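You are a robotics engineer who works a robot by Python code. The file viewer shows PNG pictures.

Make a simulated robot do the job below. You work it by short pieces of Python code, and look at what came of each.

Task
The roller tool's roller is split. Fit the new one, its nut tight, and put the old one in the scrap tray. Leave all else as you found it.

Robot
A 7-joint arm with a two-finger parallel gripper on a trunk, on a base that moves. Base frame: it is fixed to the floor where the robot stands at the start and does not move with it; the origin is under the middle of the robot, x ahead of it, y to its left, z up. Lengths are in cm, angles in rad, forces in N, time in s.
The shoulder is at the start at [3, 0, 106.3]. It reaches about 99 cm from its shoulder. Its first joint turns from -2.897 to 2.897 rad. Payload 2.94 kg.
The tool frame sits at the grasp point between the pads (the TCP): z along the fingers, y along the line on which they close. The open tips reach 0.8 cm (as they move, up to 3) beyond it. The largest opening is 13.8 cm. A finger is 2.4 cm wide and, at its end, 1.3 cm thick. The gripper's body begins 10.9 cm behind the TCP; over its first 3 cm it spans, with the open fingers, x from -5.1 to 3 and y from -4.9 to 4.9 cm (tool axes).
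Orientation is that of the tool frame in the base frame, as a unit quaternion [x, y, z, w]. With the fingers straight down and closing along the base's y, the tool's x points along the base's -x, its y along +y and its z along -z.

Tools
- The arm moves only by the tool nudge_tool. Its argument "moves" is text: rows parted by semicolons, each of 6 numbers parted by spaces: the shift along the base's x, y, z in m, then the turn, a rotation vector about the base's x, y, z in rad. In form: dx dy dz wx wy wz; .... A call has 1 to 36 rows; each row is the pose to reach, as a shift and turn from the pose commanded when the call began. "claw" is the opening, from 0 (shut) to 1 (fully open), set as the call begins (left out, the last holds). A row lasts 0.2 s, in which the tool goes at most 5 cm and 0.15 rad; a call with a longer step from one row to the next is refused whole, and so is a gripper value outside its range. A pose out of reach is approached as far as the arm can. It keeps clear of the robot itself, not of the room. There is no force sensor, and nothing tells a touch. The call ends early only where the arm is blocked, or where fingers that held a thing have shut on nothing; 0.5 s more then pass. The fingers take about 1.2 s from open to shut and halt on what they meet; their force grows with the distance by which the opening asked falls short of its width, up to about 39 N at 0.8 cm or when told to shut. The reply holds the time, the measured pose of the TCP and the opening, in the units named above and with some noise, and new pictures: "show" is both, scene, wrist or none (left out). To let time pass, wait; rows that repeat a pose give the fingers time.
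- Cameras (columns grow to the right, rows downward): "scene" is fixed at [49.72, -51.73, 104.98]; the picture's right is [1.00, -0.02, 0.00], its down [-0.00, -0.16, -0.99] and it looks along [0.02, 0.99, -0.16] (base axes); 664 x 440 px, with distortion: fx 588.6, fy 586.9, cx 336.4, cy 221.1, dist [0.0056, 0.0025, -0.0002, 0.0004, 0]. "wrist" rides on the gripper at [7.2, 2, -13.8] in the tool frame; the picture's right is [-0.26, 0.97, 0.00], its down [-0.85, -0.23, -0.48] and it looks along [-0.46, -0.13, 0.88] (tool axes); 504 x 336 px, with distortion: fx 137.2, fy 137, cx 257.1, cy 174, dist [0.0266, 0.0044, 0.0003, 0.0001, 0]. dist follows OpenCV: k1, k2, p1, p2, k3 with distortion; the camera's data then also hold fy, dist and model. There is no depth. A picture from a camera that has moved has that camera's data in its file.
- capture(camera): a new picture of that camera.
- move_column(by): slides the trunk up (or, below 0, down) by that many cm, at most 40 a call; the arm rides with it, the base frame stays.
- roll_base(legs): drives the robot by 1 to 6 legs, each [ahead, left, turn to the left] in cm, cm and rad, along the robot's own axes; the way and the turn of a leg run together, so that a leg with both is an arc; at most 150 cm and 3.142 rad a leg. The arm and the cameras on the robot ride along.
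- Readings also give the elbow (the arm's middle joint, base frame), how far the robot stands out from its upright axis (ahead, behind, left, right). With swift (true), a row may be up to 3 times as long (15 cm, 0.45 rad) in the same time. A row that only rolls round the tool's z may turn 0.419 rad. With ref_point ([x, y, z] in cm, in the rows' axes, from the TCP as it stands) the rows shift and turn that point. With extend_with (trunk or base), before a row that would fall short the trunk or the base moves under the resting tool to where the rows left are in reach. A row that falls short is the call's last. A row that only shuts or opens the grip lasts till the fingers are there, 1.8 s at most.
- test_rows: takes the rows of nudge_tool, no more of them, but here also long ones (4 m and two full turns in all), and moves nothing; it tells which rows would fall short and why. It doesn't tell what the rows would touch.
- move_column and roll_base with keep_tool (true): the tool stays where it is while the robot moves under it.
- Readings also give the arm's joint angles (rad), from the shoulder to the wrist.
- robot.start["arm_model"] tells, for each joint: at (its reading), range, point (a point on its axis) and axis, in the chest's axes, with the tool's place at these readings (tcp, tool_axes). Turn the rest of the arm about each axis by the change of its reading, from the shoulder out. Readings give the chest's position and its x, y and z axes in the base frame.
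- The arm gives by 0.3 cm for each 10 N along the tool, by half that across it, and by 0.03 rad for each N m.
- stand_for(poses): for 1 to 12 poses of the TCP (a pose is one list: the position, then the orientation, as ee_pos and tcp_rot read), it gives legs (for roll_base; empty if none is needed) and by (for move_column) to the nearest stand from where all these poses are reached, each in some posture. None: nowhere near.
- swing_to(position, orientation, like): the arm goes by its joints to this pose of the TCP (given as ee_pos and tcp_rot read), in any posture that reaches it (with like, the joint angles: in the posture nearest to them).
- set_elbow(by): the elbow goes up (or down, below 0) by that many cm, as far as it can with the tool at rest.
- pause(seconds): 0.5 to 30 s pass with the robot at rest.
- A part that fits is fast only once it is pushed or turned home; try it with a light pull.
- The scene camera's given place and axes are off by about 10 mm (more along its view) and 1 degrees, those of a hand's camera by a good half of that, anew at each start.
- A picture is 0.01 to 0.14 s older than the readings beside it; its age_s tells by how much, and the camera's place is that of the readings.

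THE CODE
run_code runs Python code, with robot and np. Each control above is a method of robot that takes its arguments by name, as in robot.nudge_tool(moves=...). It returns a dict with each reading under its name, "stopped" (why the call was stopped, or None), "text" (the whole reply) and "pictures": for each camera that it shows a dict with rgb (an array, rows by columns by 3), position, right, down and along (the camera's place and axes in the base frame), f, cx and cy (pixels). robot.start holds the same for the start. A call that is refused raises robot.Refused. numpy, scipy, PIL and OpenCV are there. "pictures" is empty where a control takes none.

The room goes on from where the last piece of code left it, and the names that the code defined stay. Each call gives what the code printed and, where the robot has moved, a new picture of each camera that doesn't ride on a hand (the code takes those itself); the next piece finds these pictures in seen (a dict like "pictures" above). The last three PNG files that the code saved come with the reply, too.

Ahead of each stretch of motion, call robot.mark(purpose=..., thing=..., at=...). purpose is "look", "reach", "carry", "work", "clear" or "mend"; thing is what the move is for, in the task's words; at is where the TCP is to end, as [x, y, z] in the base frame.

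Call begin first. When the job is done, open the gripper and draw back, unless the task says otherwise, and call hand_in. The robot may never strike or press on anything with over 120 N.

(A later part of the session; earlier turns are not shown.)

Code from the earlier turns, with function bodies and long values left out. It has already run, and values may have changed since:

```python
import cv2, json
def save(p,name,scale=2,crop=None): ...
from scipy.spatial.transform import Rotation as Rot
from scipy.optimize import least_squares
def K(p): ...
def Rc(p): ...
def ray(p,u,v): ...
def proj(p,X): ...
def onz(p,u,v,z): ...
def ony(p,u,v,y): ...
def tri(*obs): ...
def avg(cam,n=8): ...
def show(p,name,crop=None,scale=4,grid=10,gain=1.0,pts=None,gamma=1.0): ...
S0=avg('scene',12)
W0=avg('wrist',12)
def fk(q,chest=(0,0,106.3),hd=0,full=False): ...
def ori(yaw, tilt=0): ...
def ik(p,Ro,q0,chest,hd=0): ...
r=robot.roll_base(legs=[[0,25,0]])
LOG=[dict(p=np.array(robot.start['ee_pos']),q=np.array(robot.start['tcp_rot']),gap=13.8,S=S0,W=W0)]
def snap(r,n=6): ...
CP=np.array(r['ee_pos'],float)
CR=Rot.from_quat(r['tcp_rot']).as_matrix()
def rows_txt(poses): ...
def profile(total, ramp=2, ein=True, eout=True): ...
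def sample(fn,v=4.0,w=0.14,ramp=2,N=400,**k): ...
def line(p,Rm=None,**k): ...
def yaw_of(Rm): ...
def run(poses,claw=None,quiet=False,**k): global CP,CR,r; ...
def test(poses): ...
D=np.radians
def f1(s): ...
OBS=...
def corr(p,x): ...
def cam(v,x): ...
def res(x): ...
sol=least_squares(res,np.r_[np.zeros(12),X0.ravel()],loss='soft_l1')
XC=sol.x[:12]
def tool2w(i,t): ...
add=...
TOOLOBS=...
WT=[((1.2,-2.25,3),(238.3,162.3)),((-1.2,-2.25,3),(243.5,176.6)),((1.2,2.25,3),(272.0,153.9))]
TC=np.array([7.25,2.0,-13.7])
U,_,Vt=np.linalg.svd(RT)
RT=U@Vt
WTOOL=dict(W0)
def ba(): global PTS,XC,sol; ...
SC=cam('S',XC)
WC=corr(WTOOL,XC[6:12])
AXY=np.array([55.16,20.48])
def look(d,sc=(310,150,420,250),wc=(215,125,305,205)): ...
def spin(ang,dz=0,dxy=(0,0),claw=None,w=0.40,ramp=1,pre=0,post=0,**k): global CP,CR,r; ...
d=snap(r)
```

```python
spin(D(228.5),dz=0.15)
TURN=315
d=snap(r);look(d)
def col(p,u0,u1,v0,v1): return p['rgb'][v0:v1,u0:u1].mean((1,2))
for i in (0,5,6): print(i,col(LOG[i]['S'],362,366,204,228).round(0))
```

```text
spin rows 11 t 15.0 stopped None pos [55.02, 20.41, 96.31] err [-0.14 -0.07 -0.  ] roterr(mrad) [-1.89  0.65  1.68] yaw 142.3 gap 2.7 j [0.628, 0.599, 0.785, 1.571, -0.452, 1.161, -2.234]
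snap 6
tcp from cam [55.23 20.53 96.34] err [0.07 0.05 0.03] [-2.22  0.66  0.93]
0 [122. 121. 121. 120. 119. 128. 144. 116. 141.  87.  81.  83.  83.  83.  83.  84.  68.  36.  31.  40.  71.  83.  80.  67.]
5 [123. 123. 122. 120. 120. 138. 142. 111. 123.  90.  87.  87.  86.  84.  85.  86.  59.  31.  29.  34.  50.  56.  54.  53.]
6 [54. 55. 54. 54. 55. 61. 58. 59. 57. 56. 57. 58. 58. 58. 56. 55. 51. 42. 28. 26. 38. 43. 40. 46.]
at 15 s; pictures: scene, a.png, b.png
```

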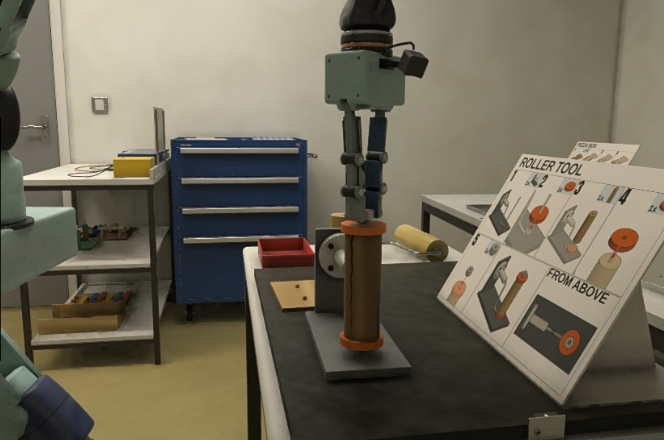

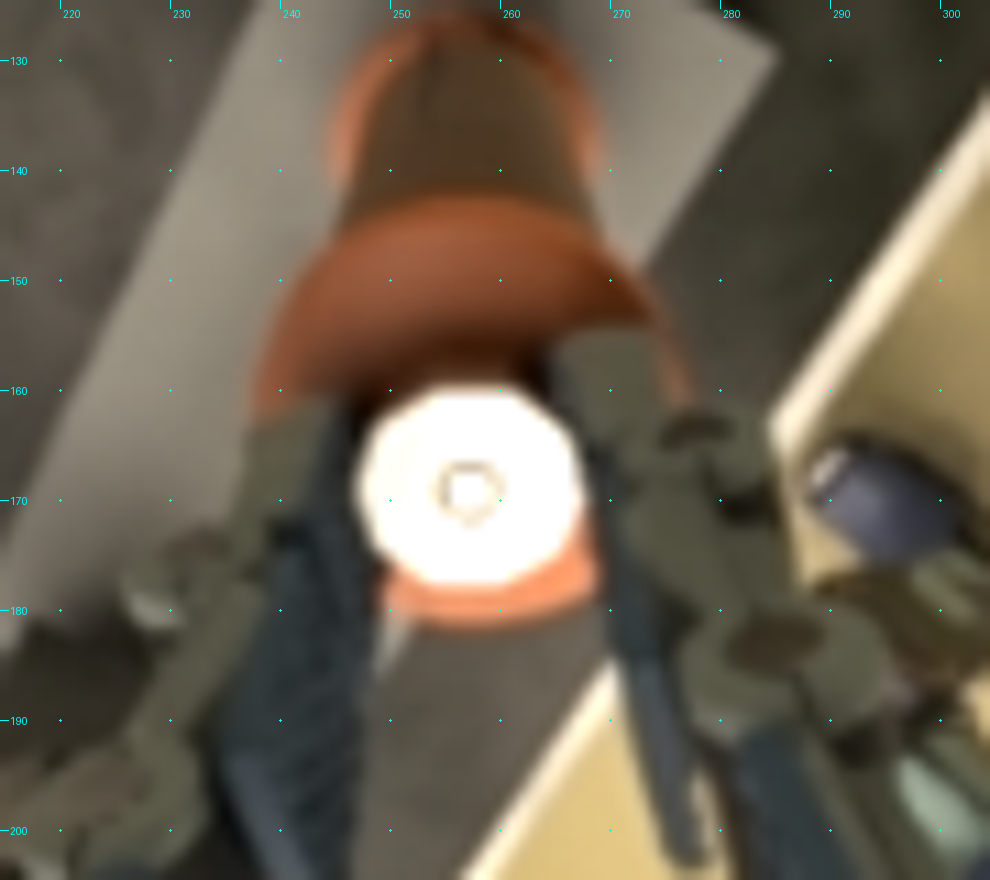

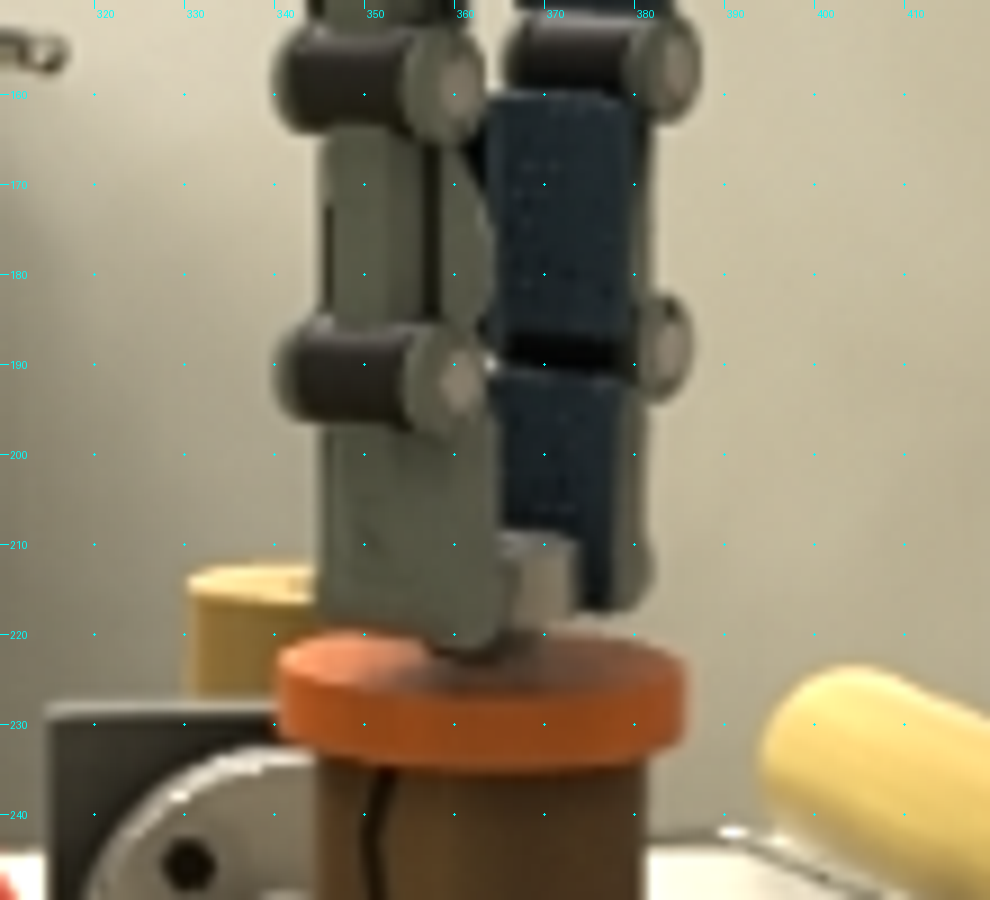

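```python
for i in (0,5,6): print(i,col(LOG[i]['S'],367,370,205,223).round(0))
for i in (0,5,6): print(i,(LOG[i]['S']['rgb'][215:225,370:373,0]-LOG[i]['S']['rgb'][215:225,370:373,2]).mean(1).round(0))
from scipy.ndimage import map_coordinates
def rect(img,c,z,half=2.0,n=500,cen=(0,0)):
    g=np.linspace(-half,half,n);Y,X=np.meshgrid(g,-g)
    uv=proj(c,np.c_[X.ravel()+cen[0],Y.ravel()+cen[1],np.full(n*n,z)])
    return np.stack([map_coordinates(img[...,k],[uv[:,1],uv[:,0]],order=3).reshape(n,n) for k in range(3)],-1)
ims=[rect(LOG[3]['W']['rgb'],WC,4.6,cen=(.23,.1)),rect(LOG[6]['W']['rgb'],WC,1.85)]
show(np.hstack(ims),'a.png',scale=1,grid=0)
show(np.hstack([LOG[i]['S']['rgb'][200:230,348:380] for i in (0,5,6)]),'b.png',scale=13,grid=0,gain=1.5)
show(LOG[3]['W'],'c.png',(80,0,230,85),scale=8,grid=0)
th=np.linspace(0,2*np.pi,180,endpoint=False);rr=np.linspace(.9,1.7,81)
img=LOG[3]['W']['rgb'][...,2];rad=[]
for t in th:
    uv=proj(WC,np.c_[.23+rr*np.cos(t),.11+rr*np.sin(t),np.full(81,4.6)]);v=map_coordinates(img,[uv[:,1],uv[:,0]],order=3)
    rad.append(rr[np.argmin(np.gradient(v))])
F=np.fft.rfft(rad)/90;print(np.mean(rad),(np.abs(F[1:16])*100).round(1))
```

```text
0 [123. 123. 122. 121. 122. 155. 159. 144.  88.  82.  85.  86.  86.  86.  86.  69.  43.  40.]
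5 [123. 123. 121. 120. 127. 159. 159. 113.  77.  77.  77.  77.  76.  76.  76.  51.  36.  36.]
6 [19. 19. 15. 24. 73. 78. 74. 70. 66. 66. 66. 68. 70. 71. 63. 43. 39. 40.]
0 [27. 28. 29. 33. 44. 61. 74. 76. 70. 67.]
5 [ 8.  8. 10. 15. 28. 44. 53. 49. 40. 35.]
6 [21. 22. 23. 24. 26. 29. 30. 29. 29. 30.]
1.297611111111111 [1.6 1.  0.5 0.6 0.6 0.7 0.4 0.6 0.1 2.  0.2 0.5 0.2 0.4 0.2]
at 15 s; pictures: a.png, b.png, c.png
```

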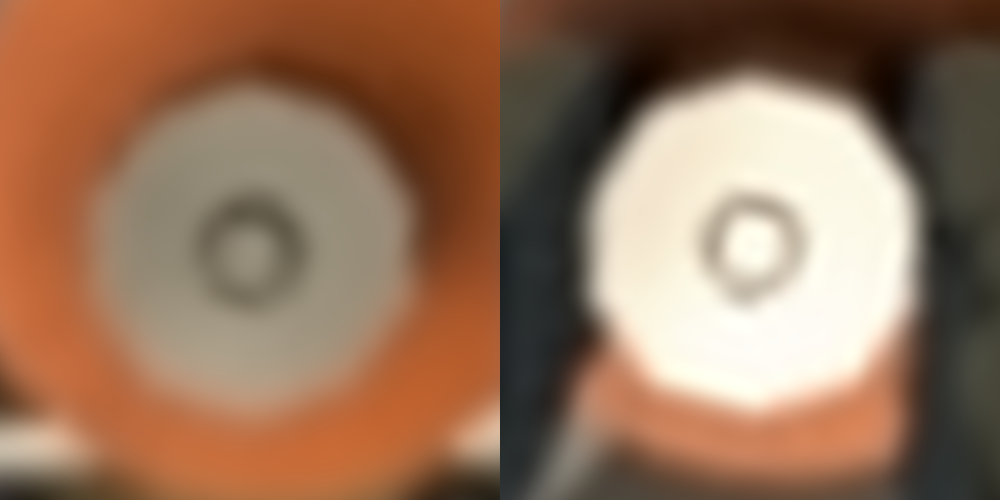

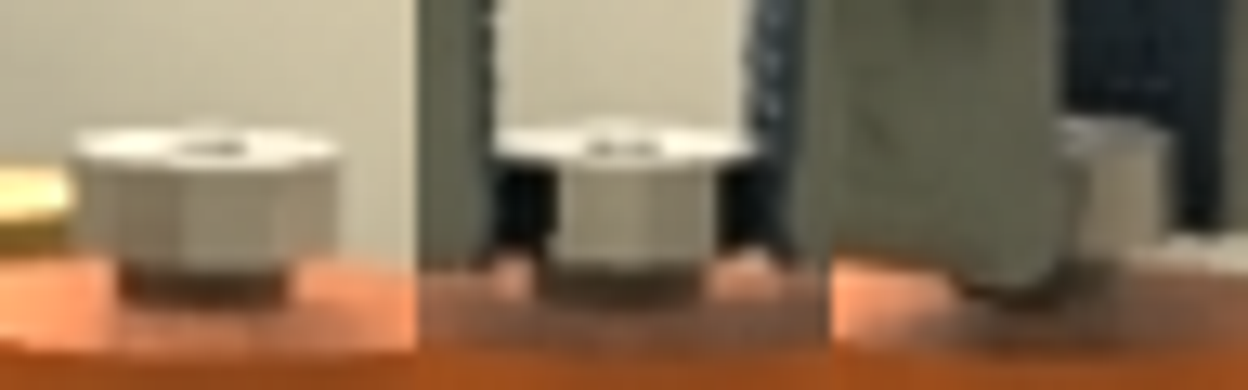

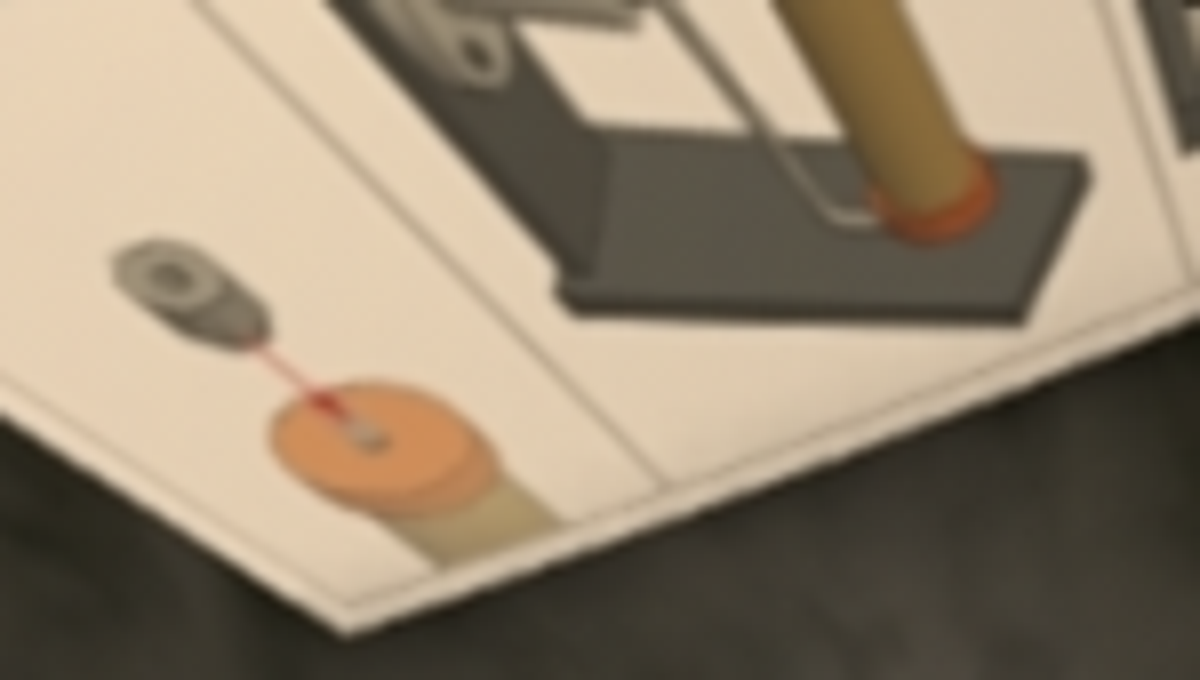

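```python
def shift(A,B,box):
    a=A['rgb'].mean(2);b=B['rgb'].mean(2)
    V,U=np.mgrid[box[1]:box[3],box[0]:box[2]];t=a[V,U]
    m=cv2.matchTemplate(b[box[1]-12:box[3]+12,box[0]-12:box[2]+12].astype(np.float32),t.astype(np.float32),cv2.TM_CCOEFF_NORMED)
    iy,ix=np.unravel_index(m.argmax(),m.shape)
    from scipy.ndimage import spline_filter
    bb=spline_filter(b)
    f=lambda x:(x[2]*map_coordinates(bb,[V+x[1],U+x[0]],order=3,prefilter=False)+x[3]-t).ravel()
    return least_squares(f,[ix-12,iy-12,1,0],diff_step=None).x[:2]
run([(CP+[0,0,.25],CR.copy())])
d=snap(r)
def cmp(i=-2,j=-1):
    print('finger',shift(LOG[i]['S'],LOG[j]['S'],(336,150,392,200)),'nut',shift(LOG[i]['S'],LOG[j]['S'],(364,205,376,216)),'cap',shift(LOG[i]['S'],LOG[j]['S'],(338,225,390,240)),'stand',shift(S0,LOG[j]['S'],(318,355,418,385)),'body',shift(LOG[i]['S'],LOG[j]['S'],(320,45,410,115)))
cmp()
```

```text
rows 1 t 15.3 stopped None pos [55.03, 20.41, 96.31] err [-0.13 -0.07 -0.25] roterr(mrad) [-3.79  1.3   1.68] yaw 142.3 gap 2.7 j [0.628, 0.597, 0.785, 1.571, -0.45, 1.162, -2.232] chest [0.11, 24.93, 106.29]
snap 7
finger [ 0.06 -0.  ] nut [-0.08 -0.  ] cap [0. 0.] stand [-0.04  0.  ] body [0.13 0.01]
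at 15 s; pictures: scene
```

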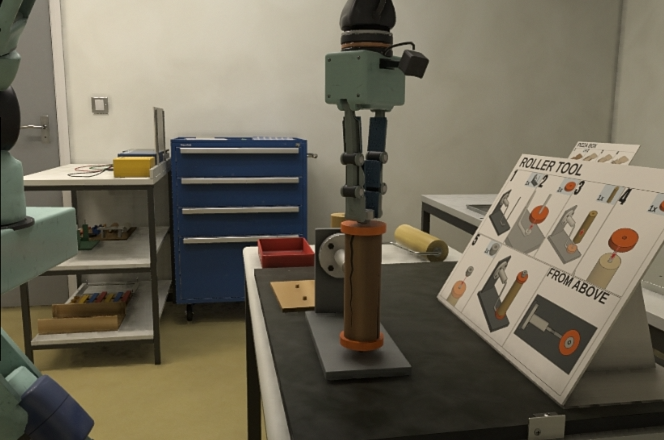

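```python
d=snap(r);cmp(6,-1);print(d['W']['position'],LOG[7]['W']['position'],LOG[6]['W']['position'])
```

```text
snap 8
finger [ 0.06 -0.  ] nut [-0.07 -0.  ] cap [0. 0.] stand [-0.04 -0.  ] body [0.13 0.01]
[ 59.76  14.54 110.05] [ 59.76  14.54 110.05] [ 59.75  14.54 110.05]
at 15 s; pictures: none, as the robot has not moved
```

```python
PITCH=0.15
def grip(c): return run([(CP.copy(),CR.copy())],claw=c)
def zn(turn): return 96.12+PITCH*turn/360
grip(0.26)
spin(D(-324),dz=zn(TURN)-CP[2])
d=snap(r);look(d)
```

```text
rows 1 t 15.9 stopped None pos [55.14, 20.34, 96.53] err [-0.02 -0.14 -0.03] roterr(mrad) [-3.79  1.3   1.68] yaw 142.3 gap 3.56 j [0.628, 0.595, 0.785, 1.567, -0.45, 1.166, -2.234] chest [0.08, 24.93, 106.31]
spin rows 16 t 19.5 stopped None pos [55.25, 20.46, 96.27] err [ 0.09 -0.02  0.02] roterr(mrad) [ 1.97 -2.03 -2.58] yaw 178.1 gap 3.56 j [-0.211, 0.51, -0.407, 1.573, 0.22, 1.101, 2.925]
snap 9
tcp from cam [55.19 20.58 96.21] err [ 0.03  0.1  -0.04] [ 0.81 -1.69 -3.09]
at 20 s; pictures: scene, a.png, b.png
```

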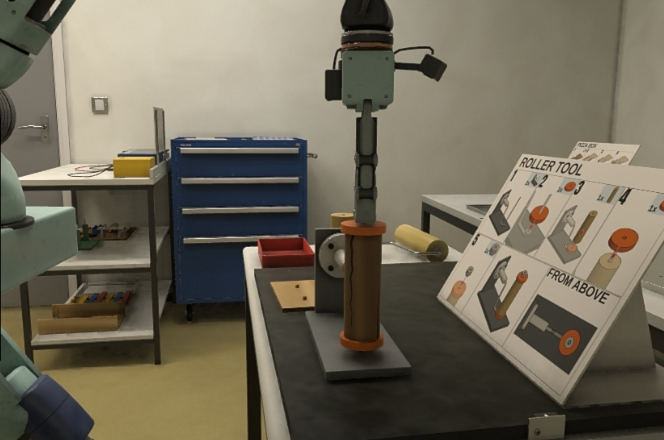

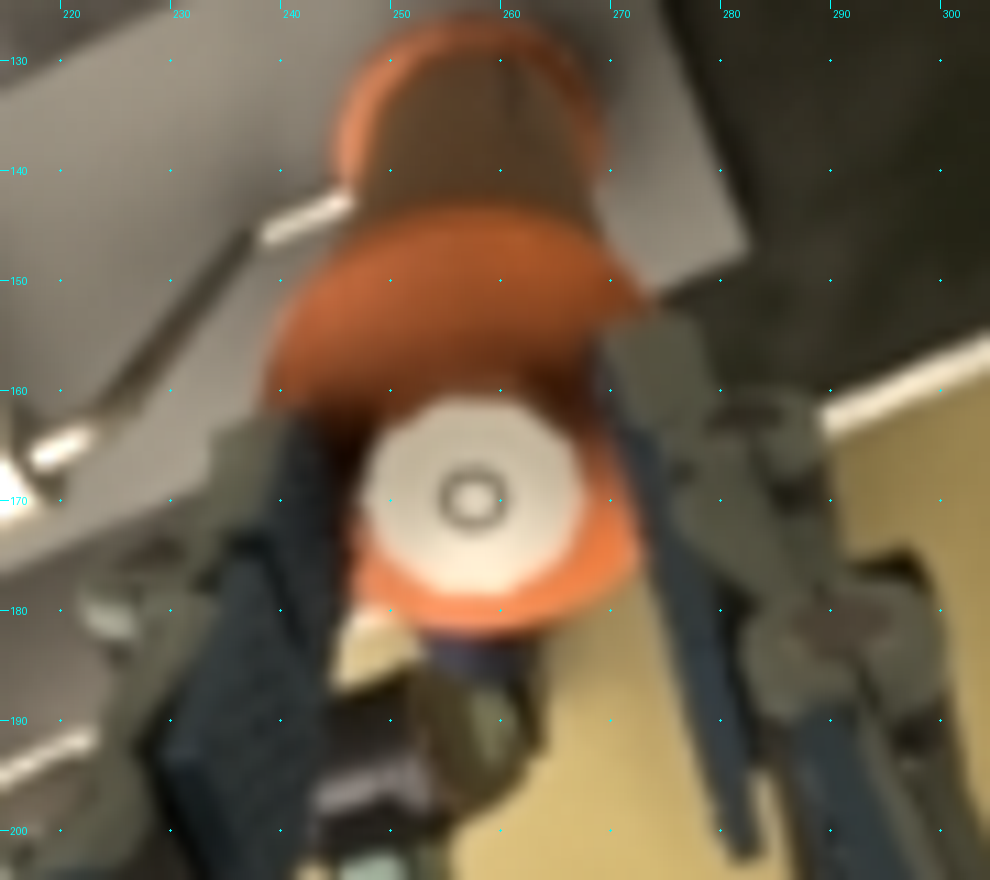

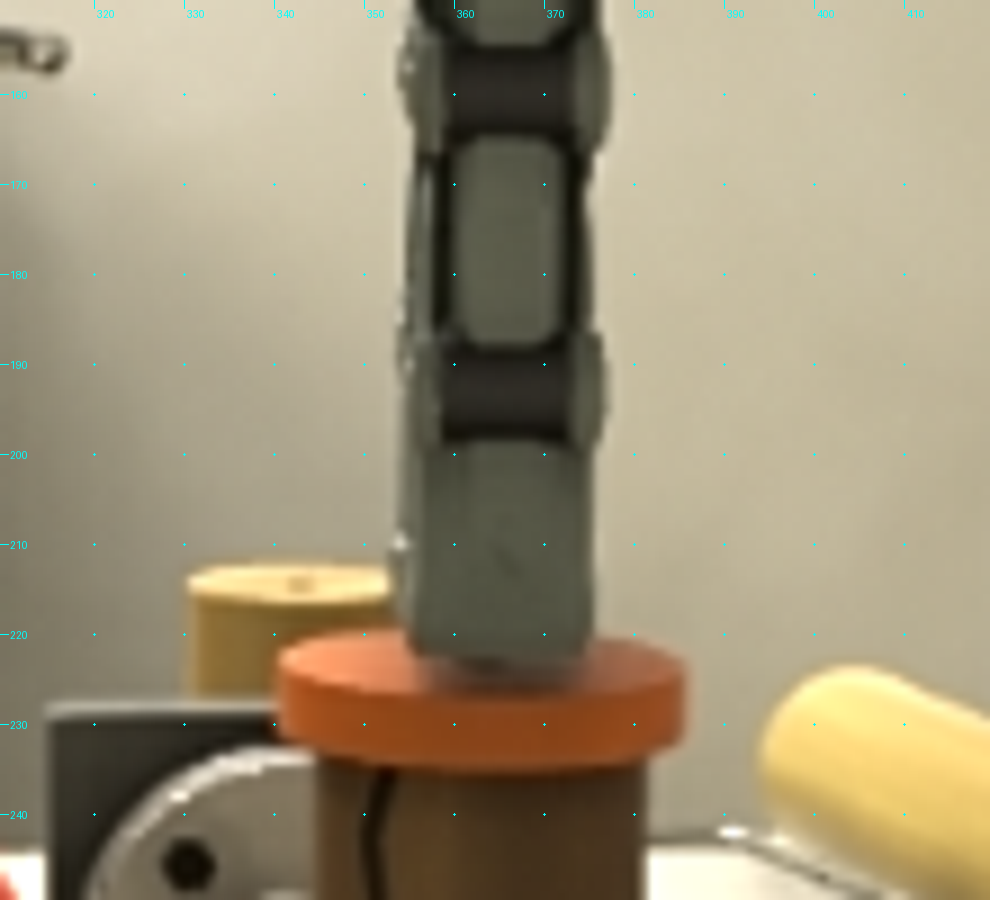

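```python
AXY=np.array([55.09,20.48])
pp=np.array([*AXY,CP[2]])
run([(pp,CR.copy())]*3,claw=0.0)
spin(D(324),dz=PITCH*.9+0.2);TURN+=324
d=snap(r);look(d);cmp(6,-1)
```

```text
rows 3 t 20.7 stopped None pos [55.16, 20.47, 96.3] err [ 0.07 -0.01  0.05] roterr(mrad) [ 1.97 -2.03 -2.58] yaw 178.1 gap 2.63 j [-0.211, 0.508, -0.407, 1.576, 0.218, 1.1, 2.925] chest [-0.0, 25.0, 106.28]
spin rows 16 t 24.3 stopped None pos [55.2, 20.42, 96.35] err [ 0.11 -0.06 -0.24] roterr(mrad) [-3.19 -3.14 -0.21] yaw 142.2 gap 2.63 j [0.628, 0.592, 0.78, 1.574, -0.443, 1.157, -2.239]
snap 10
tcp from cam [55.24 20.56 96.4 ] err [ 0.15  0.08 -0.19] [-2.24 -0.43  1.78]
finger [ 0.09 -0.56] nut [ 0.29 -0.63] cap [0.01 0.01] stand [-0.03 -0.  ] body [-0.13 -0.59]
at 24 s; pictures: scene, a.png, b.png
```

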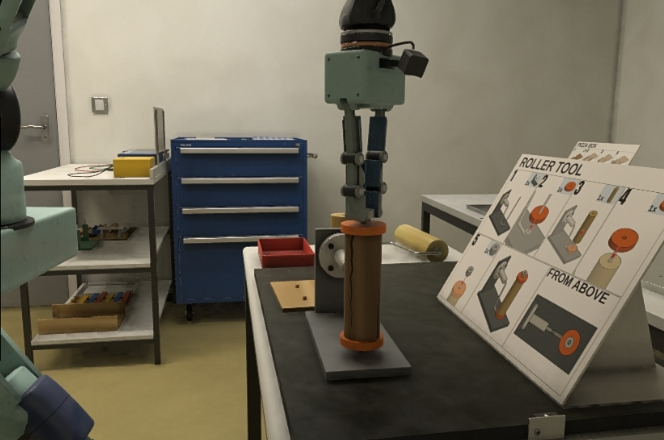

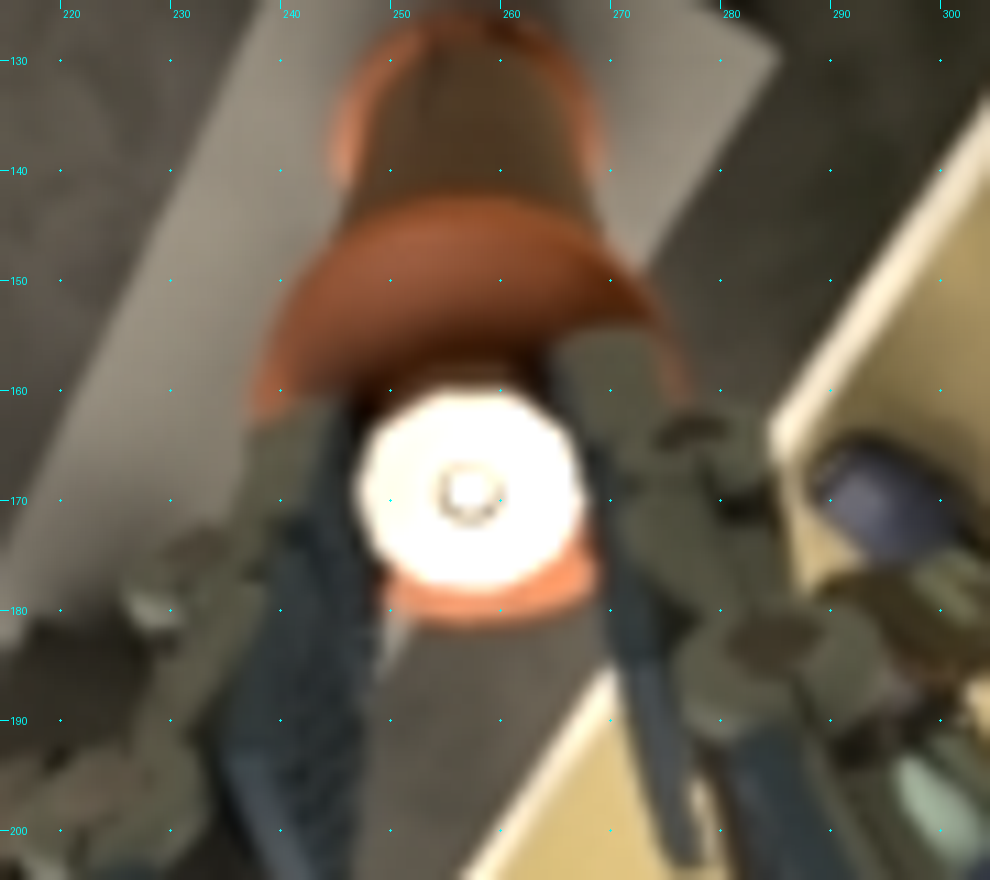

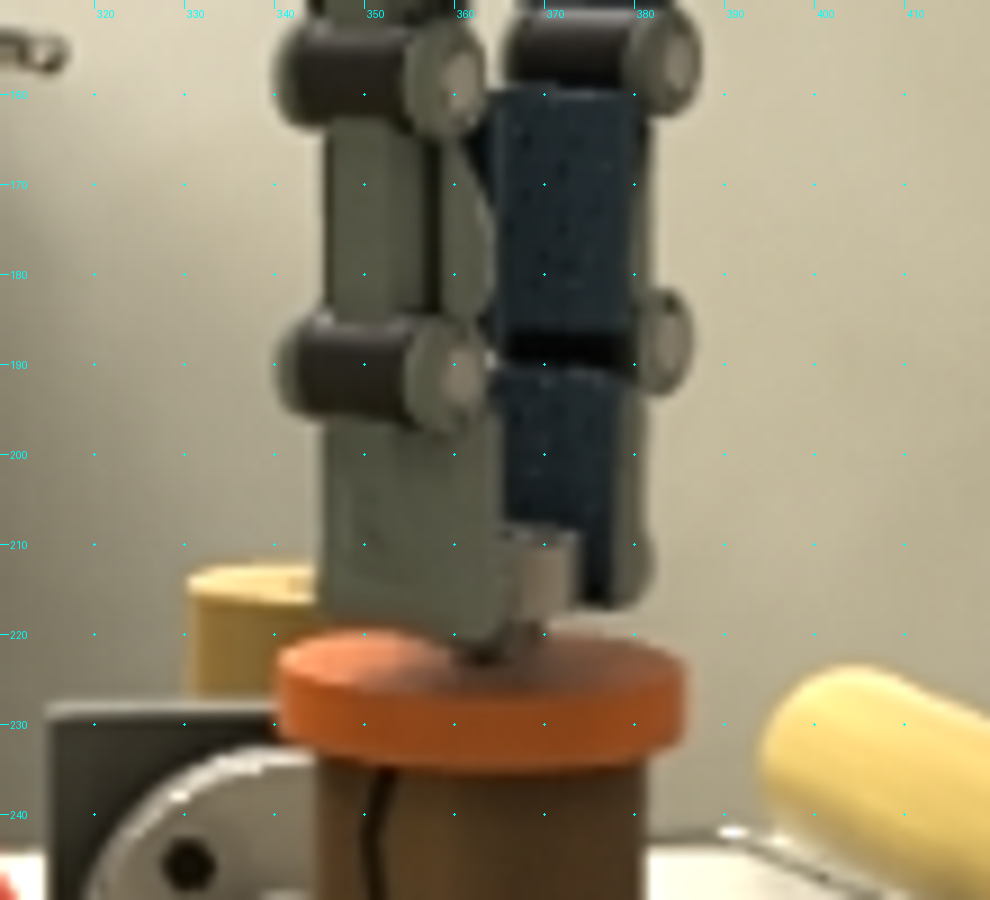

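```python
ZG=96.25+0.08
def unscrew():
    global ZG,TURN
    last=len(LOG)-1
    grip(0.26); spin(D(-324),dz=ZG-CP[2]); grip(0.0)
    spin(D(324),dz=0.09+0.24);TURN+=324
    d=snap(r);cmp(last,-1)
    rise=-shift(LOG[last]['S'],d['S'],(364,204,376,215))[1]*0.127
    ZG+=rise; print('TURN',TURN,'rise',rise); return rise
for i in range(2):
    rise=unscrew()
    if rise>0.17 or rise<0.03 or r['stopped']: break
look(LOG[-1])
```

```text
rows 1 t 25.0 stopped None pos [55.02, 20.53, 96.62] err [-0.07  0.05  0.03] roterr(mrad) [-1.3  -3.78 -0.21] yaw 142.2 gap 3.52 j [0.63, 0.588, 0.78, 1.574, -0.442, 1.161, -2.241] chest [0.01, 24.92, 106.19]
spin rows 16 t 28.5 stopped None pos [55.04, 20.49, 96.34] err [-0.05  0.01  0.01] roterr(mrad) [ 0.    0.   -4.58] yaw 177.9 gap 3.52 j [-0.195, 0.504, -0.384, 1.574, 0.204, 1.103, 2.937]
rows 1 t 29.3 stopped None pos [55.13, 20.47, 96.34] err [ 0.04 -0.01  0.01] roterr(mrad) [-2.    0.03 -4.58] yaw 177.9 gap 2.49 j [-0.197, 0.504, -0.384, 1.574, 0.202, 1.103, 2.937] chest [0.07, 25.04, 106.31]
spin rows 16 t 32.9 stopped None pos [55.11, 20.55, 96.47] err [ 0.02  0.07 -0.19] roterr(mrad) [-0.6   4.43 -0.21] yaw 142.2 gap 2.49 j [0.62, 0.593, 0.77, 1.567, -0.438, 1.164, -2.243]
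snap 11
finger [-0.13 -0.64] nut [-0.15 -0.8 ] cap [ 0.01 -0.01] stand [-0.04 -0.  ] body [ 0.39 -0.44]
TURN 963 rise 0.10212705562772748
rows 1 t 33.5 stopped None pos [55.27, 20.57, 96.63] err [ 0.18  0.09 -0.03] roterr(mrad) [1.3  3.79 1.68] yaw 142.3 gap 3.6 j [0.62, 0.592, 0.771, 1.564, -0.436, 1.169, -2.246] chest [0.08, 25.05, 106.31]
spin rows 16 t 37.1 stopped None pos [55.07, 20.54, 96.36] err [-0.02  0.06 -0.07] roterr(mrad) [-0.03 -2.   -4.58] yaw 177.9 gap 3.6 j [-0.204, 0.503, -0.394, 1.574, 0.209, 1.105, 2.93]
rows 1 t 37.9 stopped None pos [55.05, 20.49, 96.35] err [-0.04  0.01 -0.08] roterr(mrad) [ 1.97 -2.03 -4.58] yaw 177.9 gap 2.6 j [-0.202, 0.503, -0.394, 1.574, 0.211, 1.105, 2.93] chest [-0.02, 25.0, 106.33]
spin rows 16 t 41.5 stopped None pos [55.09, 20.51, 96.41] err [ 0.    0.03 -0.35] roterr(mrad) [ 2.54  1.24 -2.1 ] yaw 142.1 gap 2.52 j [0.62, 0.588, 0.766, 1.571, -0.433, 1.161, -2.246]
snap 12
finger [ 0.01 -0.12] nut [ 0.11 -0.97] cap [0.01 0.  ] stand [-0.04 -0.  ] body [-0.25 -0.16]
TURN 1287 rise 0.1232930274091207
tcp from cam [55.12 20.49 96.49] err [ 0.03  0.01 -0.27] [0.14 1.99 0.42]
at 42 s; pictures: scene, a.png, b.png
```

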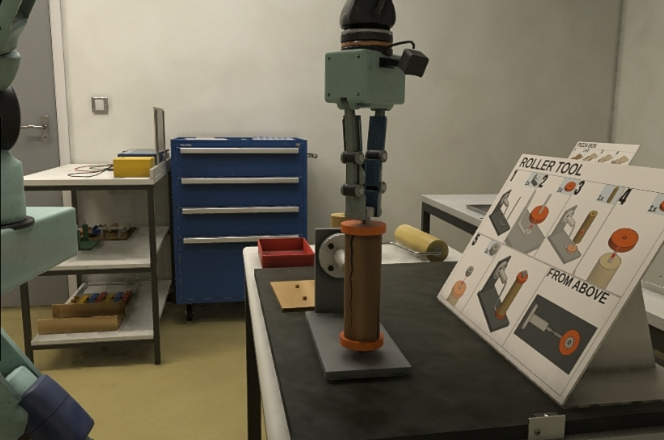

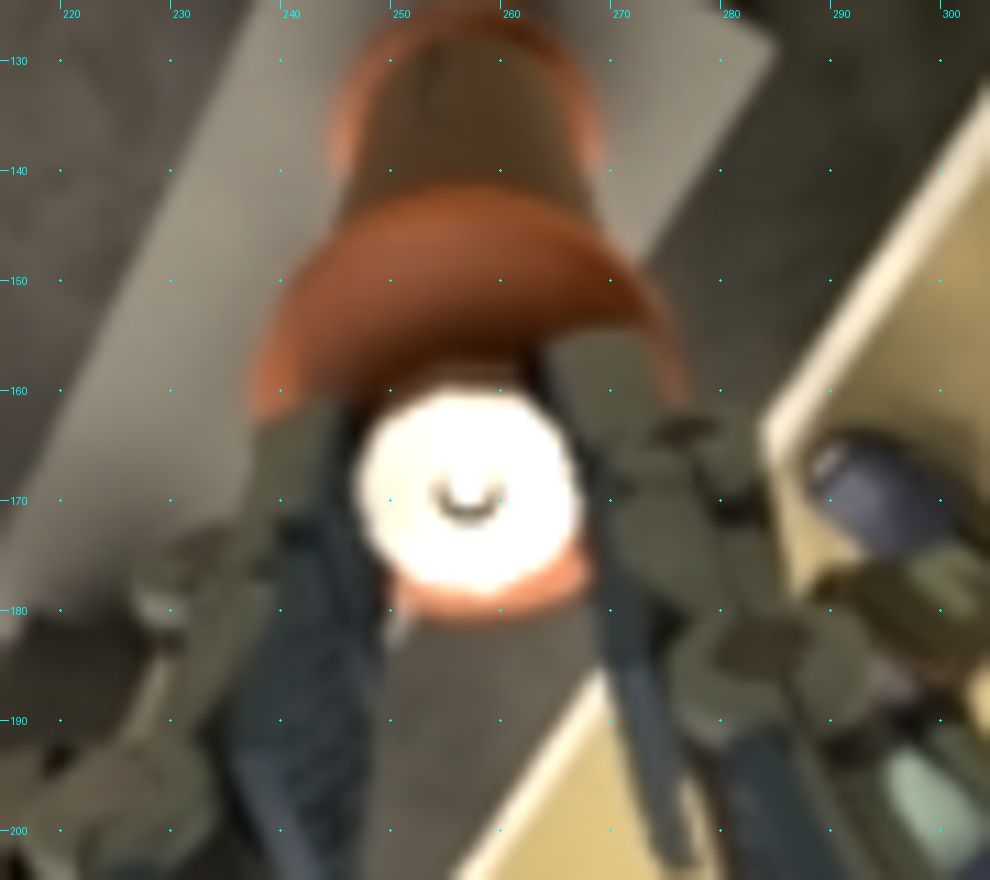

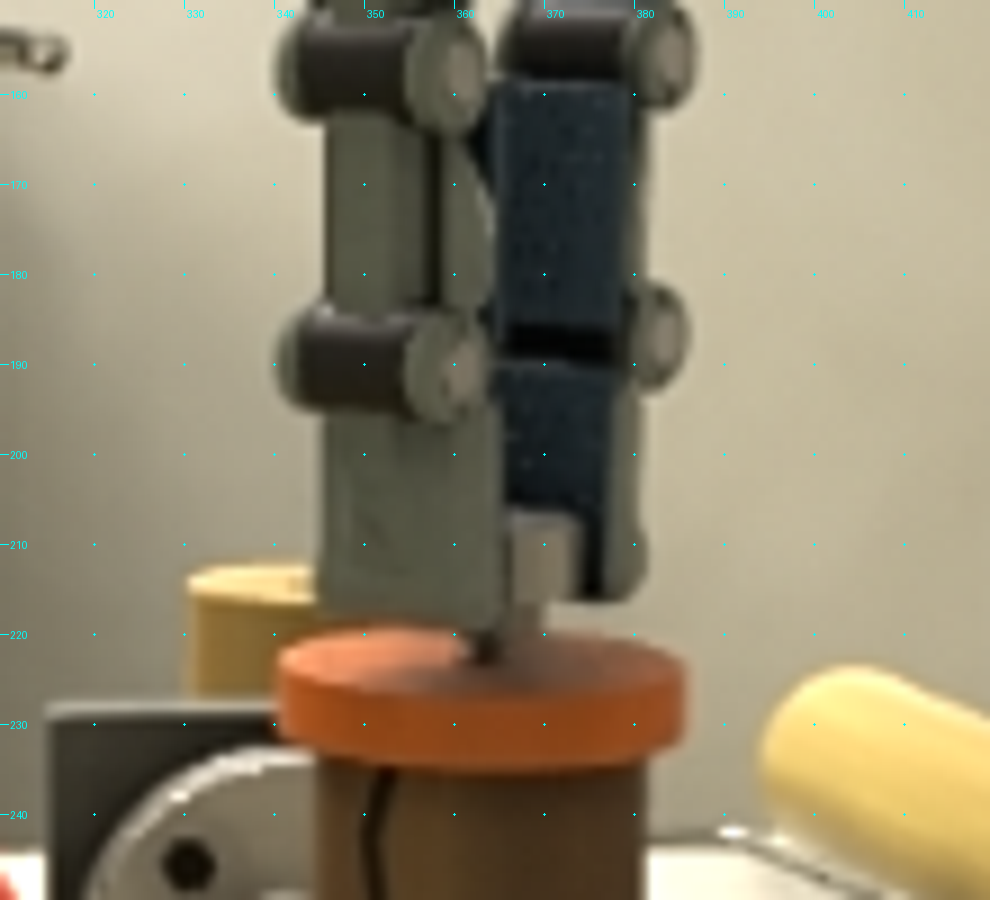

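```python
for i in range(2):
    rise=unscrew()
    if rise>0.16 or rise<0.05 or r['stopped']: break
look(LOG[-1])
```

```text
rows 1 t 42.2 stopped None pos [55.15, 20.52, 96.8] err [0.06 0.04 0.04] roterr(mrad) [ 1.89 -0.65 -2.1 ] yaw 142.1 gap 3.61 j [0.62, 0.586, 0.768, 1.564, -0.431, 1.168, -2.25] chest [-0.02, 25.0, 106.35]
spin rows 16 t 46.0 stopped None pos [55.09, 20.46, 96.62] err [ 0.   -0.02  0.06] roterr(mrad) [ 0.03  2.   -0.58] yaw 178.2 gap 3.61 j [-0.202, 0.503, -0.393, 1.569, 0.208, 1.112, 2.932]
rows 1 t 46.7 stopped None pos [55.09, 20.44, 96.61] err [ 0.   -0.04  0.05] roterr(mrad) [ 0.03  2.   -2.58] yaw 178.1 gap 2.64 j [-0.202, 0.504, -0.394, 1.571, 0.208, 1.112, 2.934] chest [0.07, 24.98, 106.37]
spin rows 16 t 50.3 stopped None pos [55.01, 20.49, 96.86] err [-0.08  0.01 -0.03] roterr(mrad) [-5.08 -2.49  1.68] yaw 142.3 gap 2.64 j [0.621, 0.583, 0.771, 1.571, -0.436, 1.164, -2.244]
snap 13
finger [-0.59 -3.01] nut [ 0.52 -2.13] cap [0.03 0.04] stand [-0.02 -0.  ] body [-0.94 -3.51]
TURN 1611 rise 0.25015333045317306
tcp from cam [55.12 20.42 96.92] err [ 0.03 -0.06  0.03] [-2.67 -1.37  3.78]
at 50 s; pictures: scene, a.png, b.png
```

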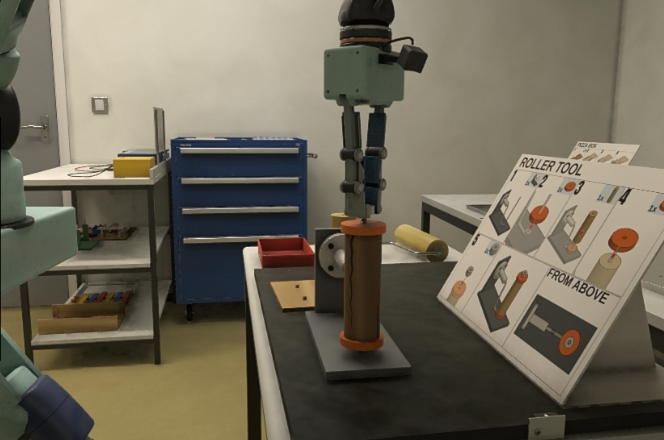

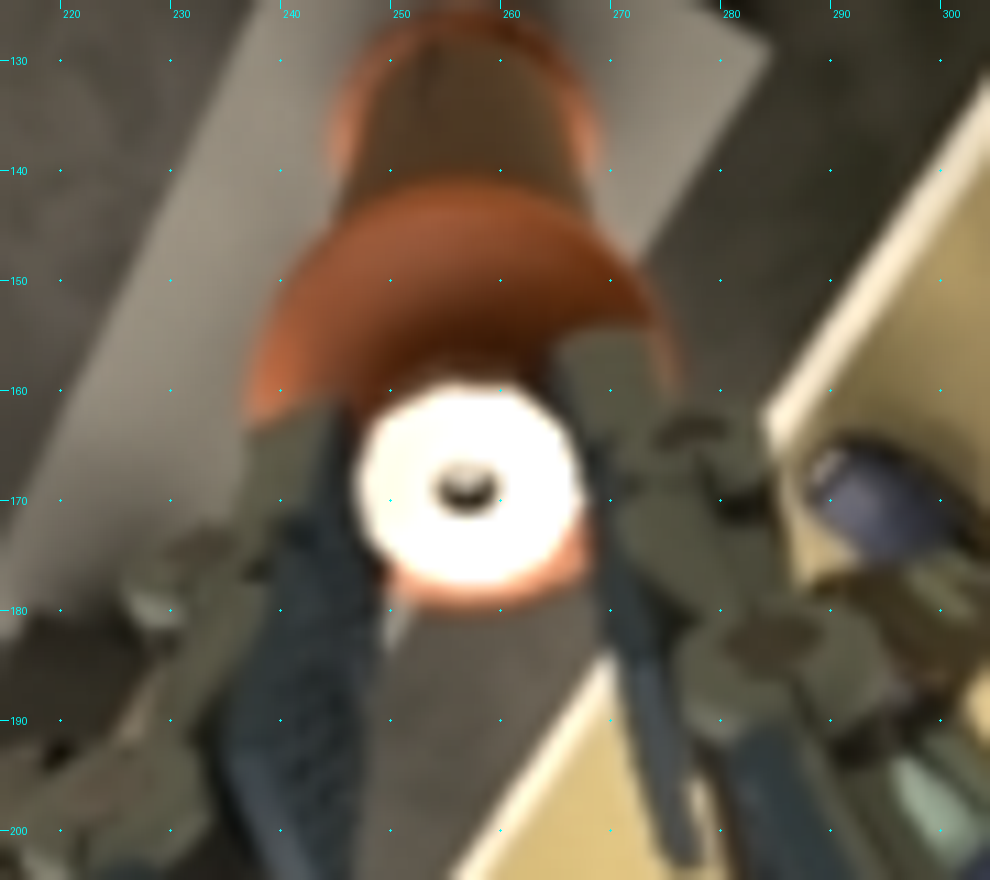

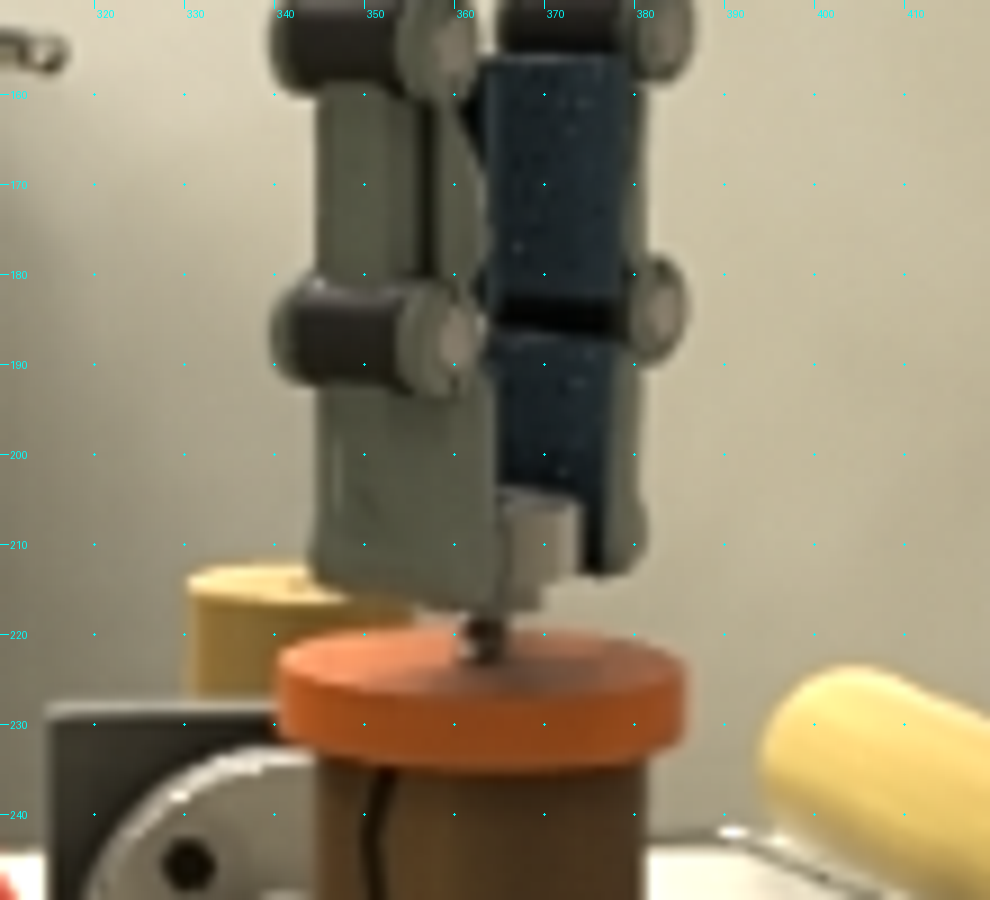

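```python
NUTP=np.array([62,9,77.3])
robot.mark(purpose='carry',thing='the nut',at=NUTP.tolist())
run(line(CP+[0,0,0.7],v=.5,ramp=0))
if r['ee_pos'][2]-CP[2]>-0.3:
    run(line(CP+[0,0,1.8],v=1.2,ramp=0))
d=snap(r);look(d)
```

```text
rows 2 t 51.1 stopped None pos [54.96, 20.42, 97.57] err [-0.13 -0.06 -0.02] roterr(mrad) [-3.19 -3.14 -2.1 ] yaw 142.1 gap 2.64 j [0.623, 0.576, 0.775, 1.56, -0.429, 1.18, -2.248] chest [0.06, 24.99, 106.33]
rows 2 t 51.9 stopped None pos [55.2, 20.3, 99.43] err [ 0.11 -0.18  0.04] roterr(mrad) [-5.73 -4.38 -2.1 ] yaw 142.1 gap 2.64 j [0.625, 0.56, 0.784, 1.527, -0.415, 1.223, -2.26] chest [0.06, 25.0, 106.33]
snap 14
tcp from cam [55.08 20.49 99.46] err [-0.01  0.01  0.07] [-4.41 -1.84 -1.71]
at 52 s; pictures: scene, a.png, b.png
```

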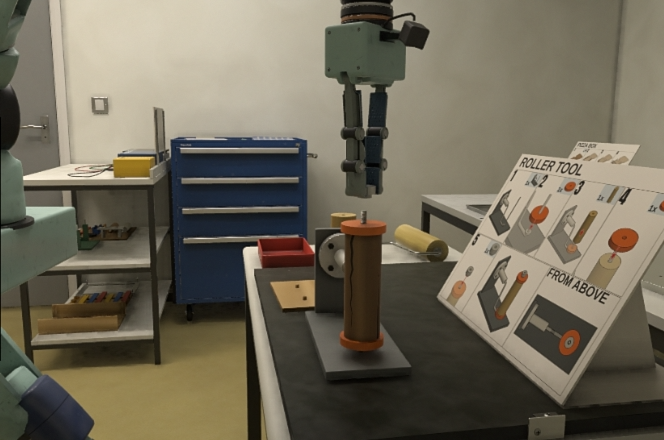

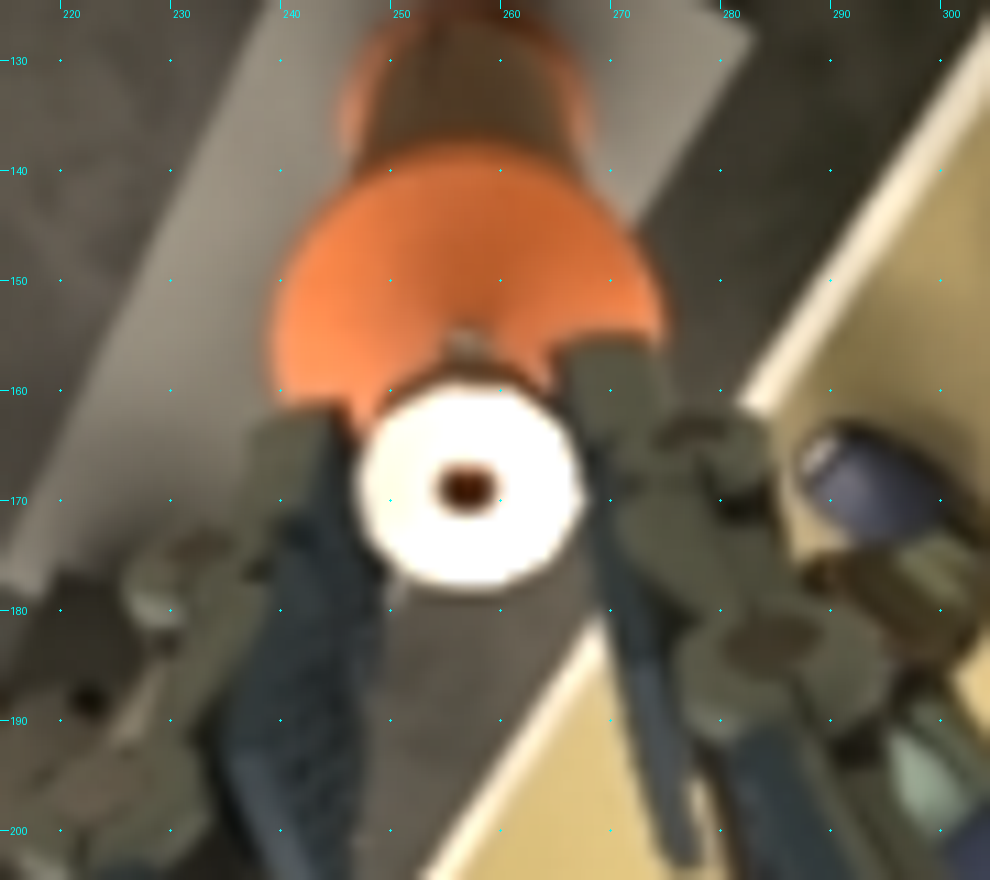

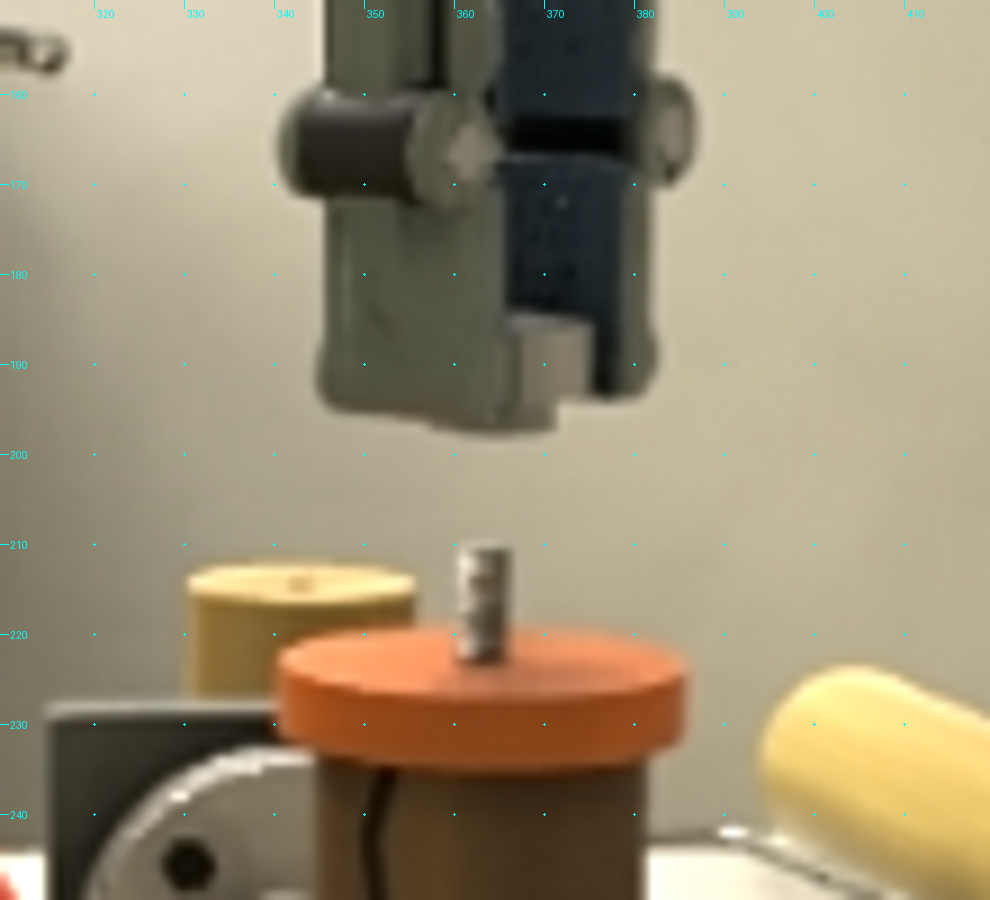

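```python
from scipy.special import comb
def sstep(s,a=0,b=1):
    t=np.clip((s-a)/(b-a),0,1); return t*t*(3-2*t)
def lin(s,a=0,b=1): return np.clip((s-a)/(b-a),0,1)
def bez(pts,Rm=None,rot=(0,1),slow=(0,2.0),v=4.0,vs=1.0,**k):
    P=np.array([CP]+list(pts),float);n=len(P)-1;R0=CR.copy()
    wv=np.zeros(3) if Rm is None else Rot.from_matrix(Rm@R0.T).as_rotvec()
    pos=lambda s:sum(comb(n,i)*s**i*(1-s)**(n-i)*P[i] for i in range(n+1))
    fn=lambda s:(pos(s),Rot.from_rotvec(lin(s,*rot)*wv).as_matrix()@R0)
    def vv(s):
        out=v
        if slow[0]: out=min(out,vs+0.6*max(0,np.linalg.norm(pos(s)-P[0])-slow[0]))
        if slow[1]: out=min(out,vs+0.6*max(0,np.linalg.norm(pos(s)-P[-1])-slow[1]))
        return out
    return sample(fn,v=vv,**k)
path=bez([[61,9,101.5],[62,9,97],[62,9,77.25]],ori(D(100)),rot=(0,.6),slow=(0,1.0))
print(np.array([p for p,_ in path]));test(path)
run(path)
d=snap(r);look(d,sc=(385,340,495,440))
```

```text
[[55.66 19.38 99.57]
 [56.78 17.25 99.82]
 [58.22 14.63 99.76]
 [59.37 12.63 99.11]
 [60.27 11.17 97.81]
 [60.95 10.16 95.81]
 [61.46  9.5  92.78]
 [61.77  9.16 89.04]
 [61.92  9.04 85.28]
 [61.98  9.01 81.71]
 [62.    9.   79.47]
 [62.    9.   78.19]
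 [62.    9.   77.56]
 [62.    9.   77.25]]
every row is in reach
rows 14 t 55.0 stopped None pos [61.82, 9.04, 77.1] err [-0.18  0.04 -0.15] roterr(mrad) [-1.78  4.1   2.43] yaw 100.1 gap 2.64 j [0.534, 1.028, 0.475, 1.278, -0.501, 0.955, -1.716] chest [-0.08, 25.09, 106.26]
snap 15
tcp from cam [61.93  9.1  77.24] err [-0.07  0.1  -0.01] [0.54 4.21 2.21]
at 55 s; pictures: scene, a.png, b.png
```

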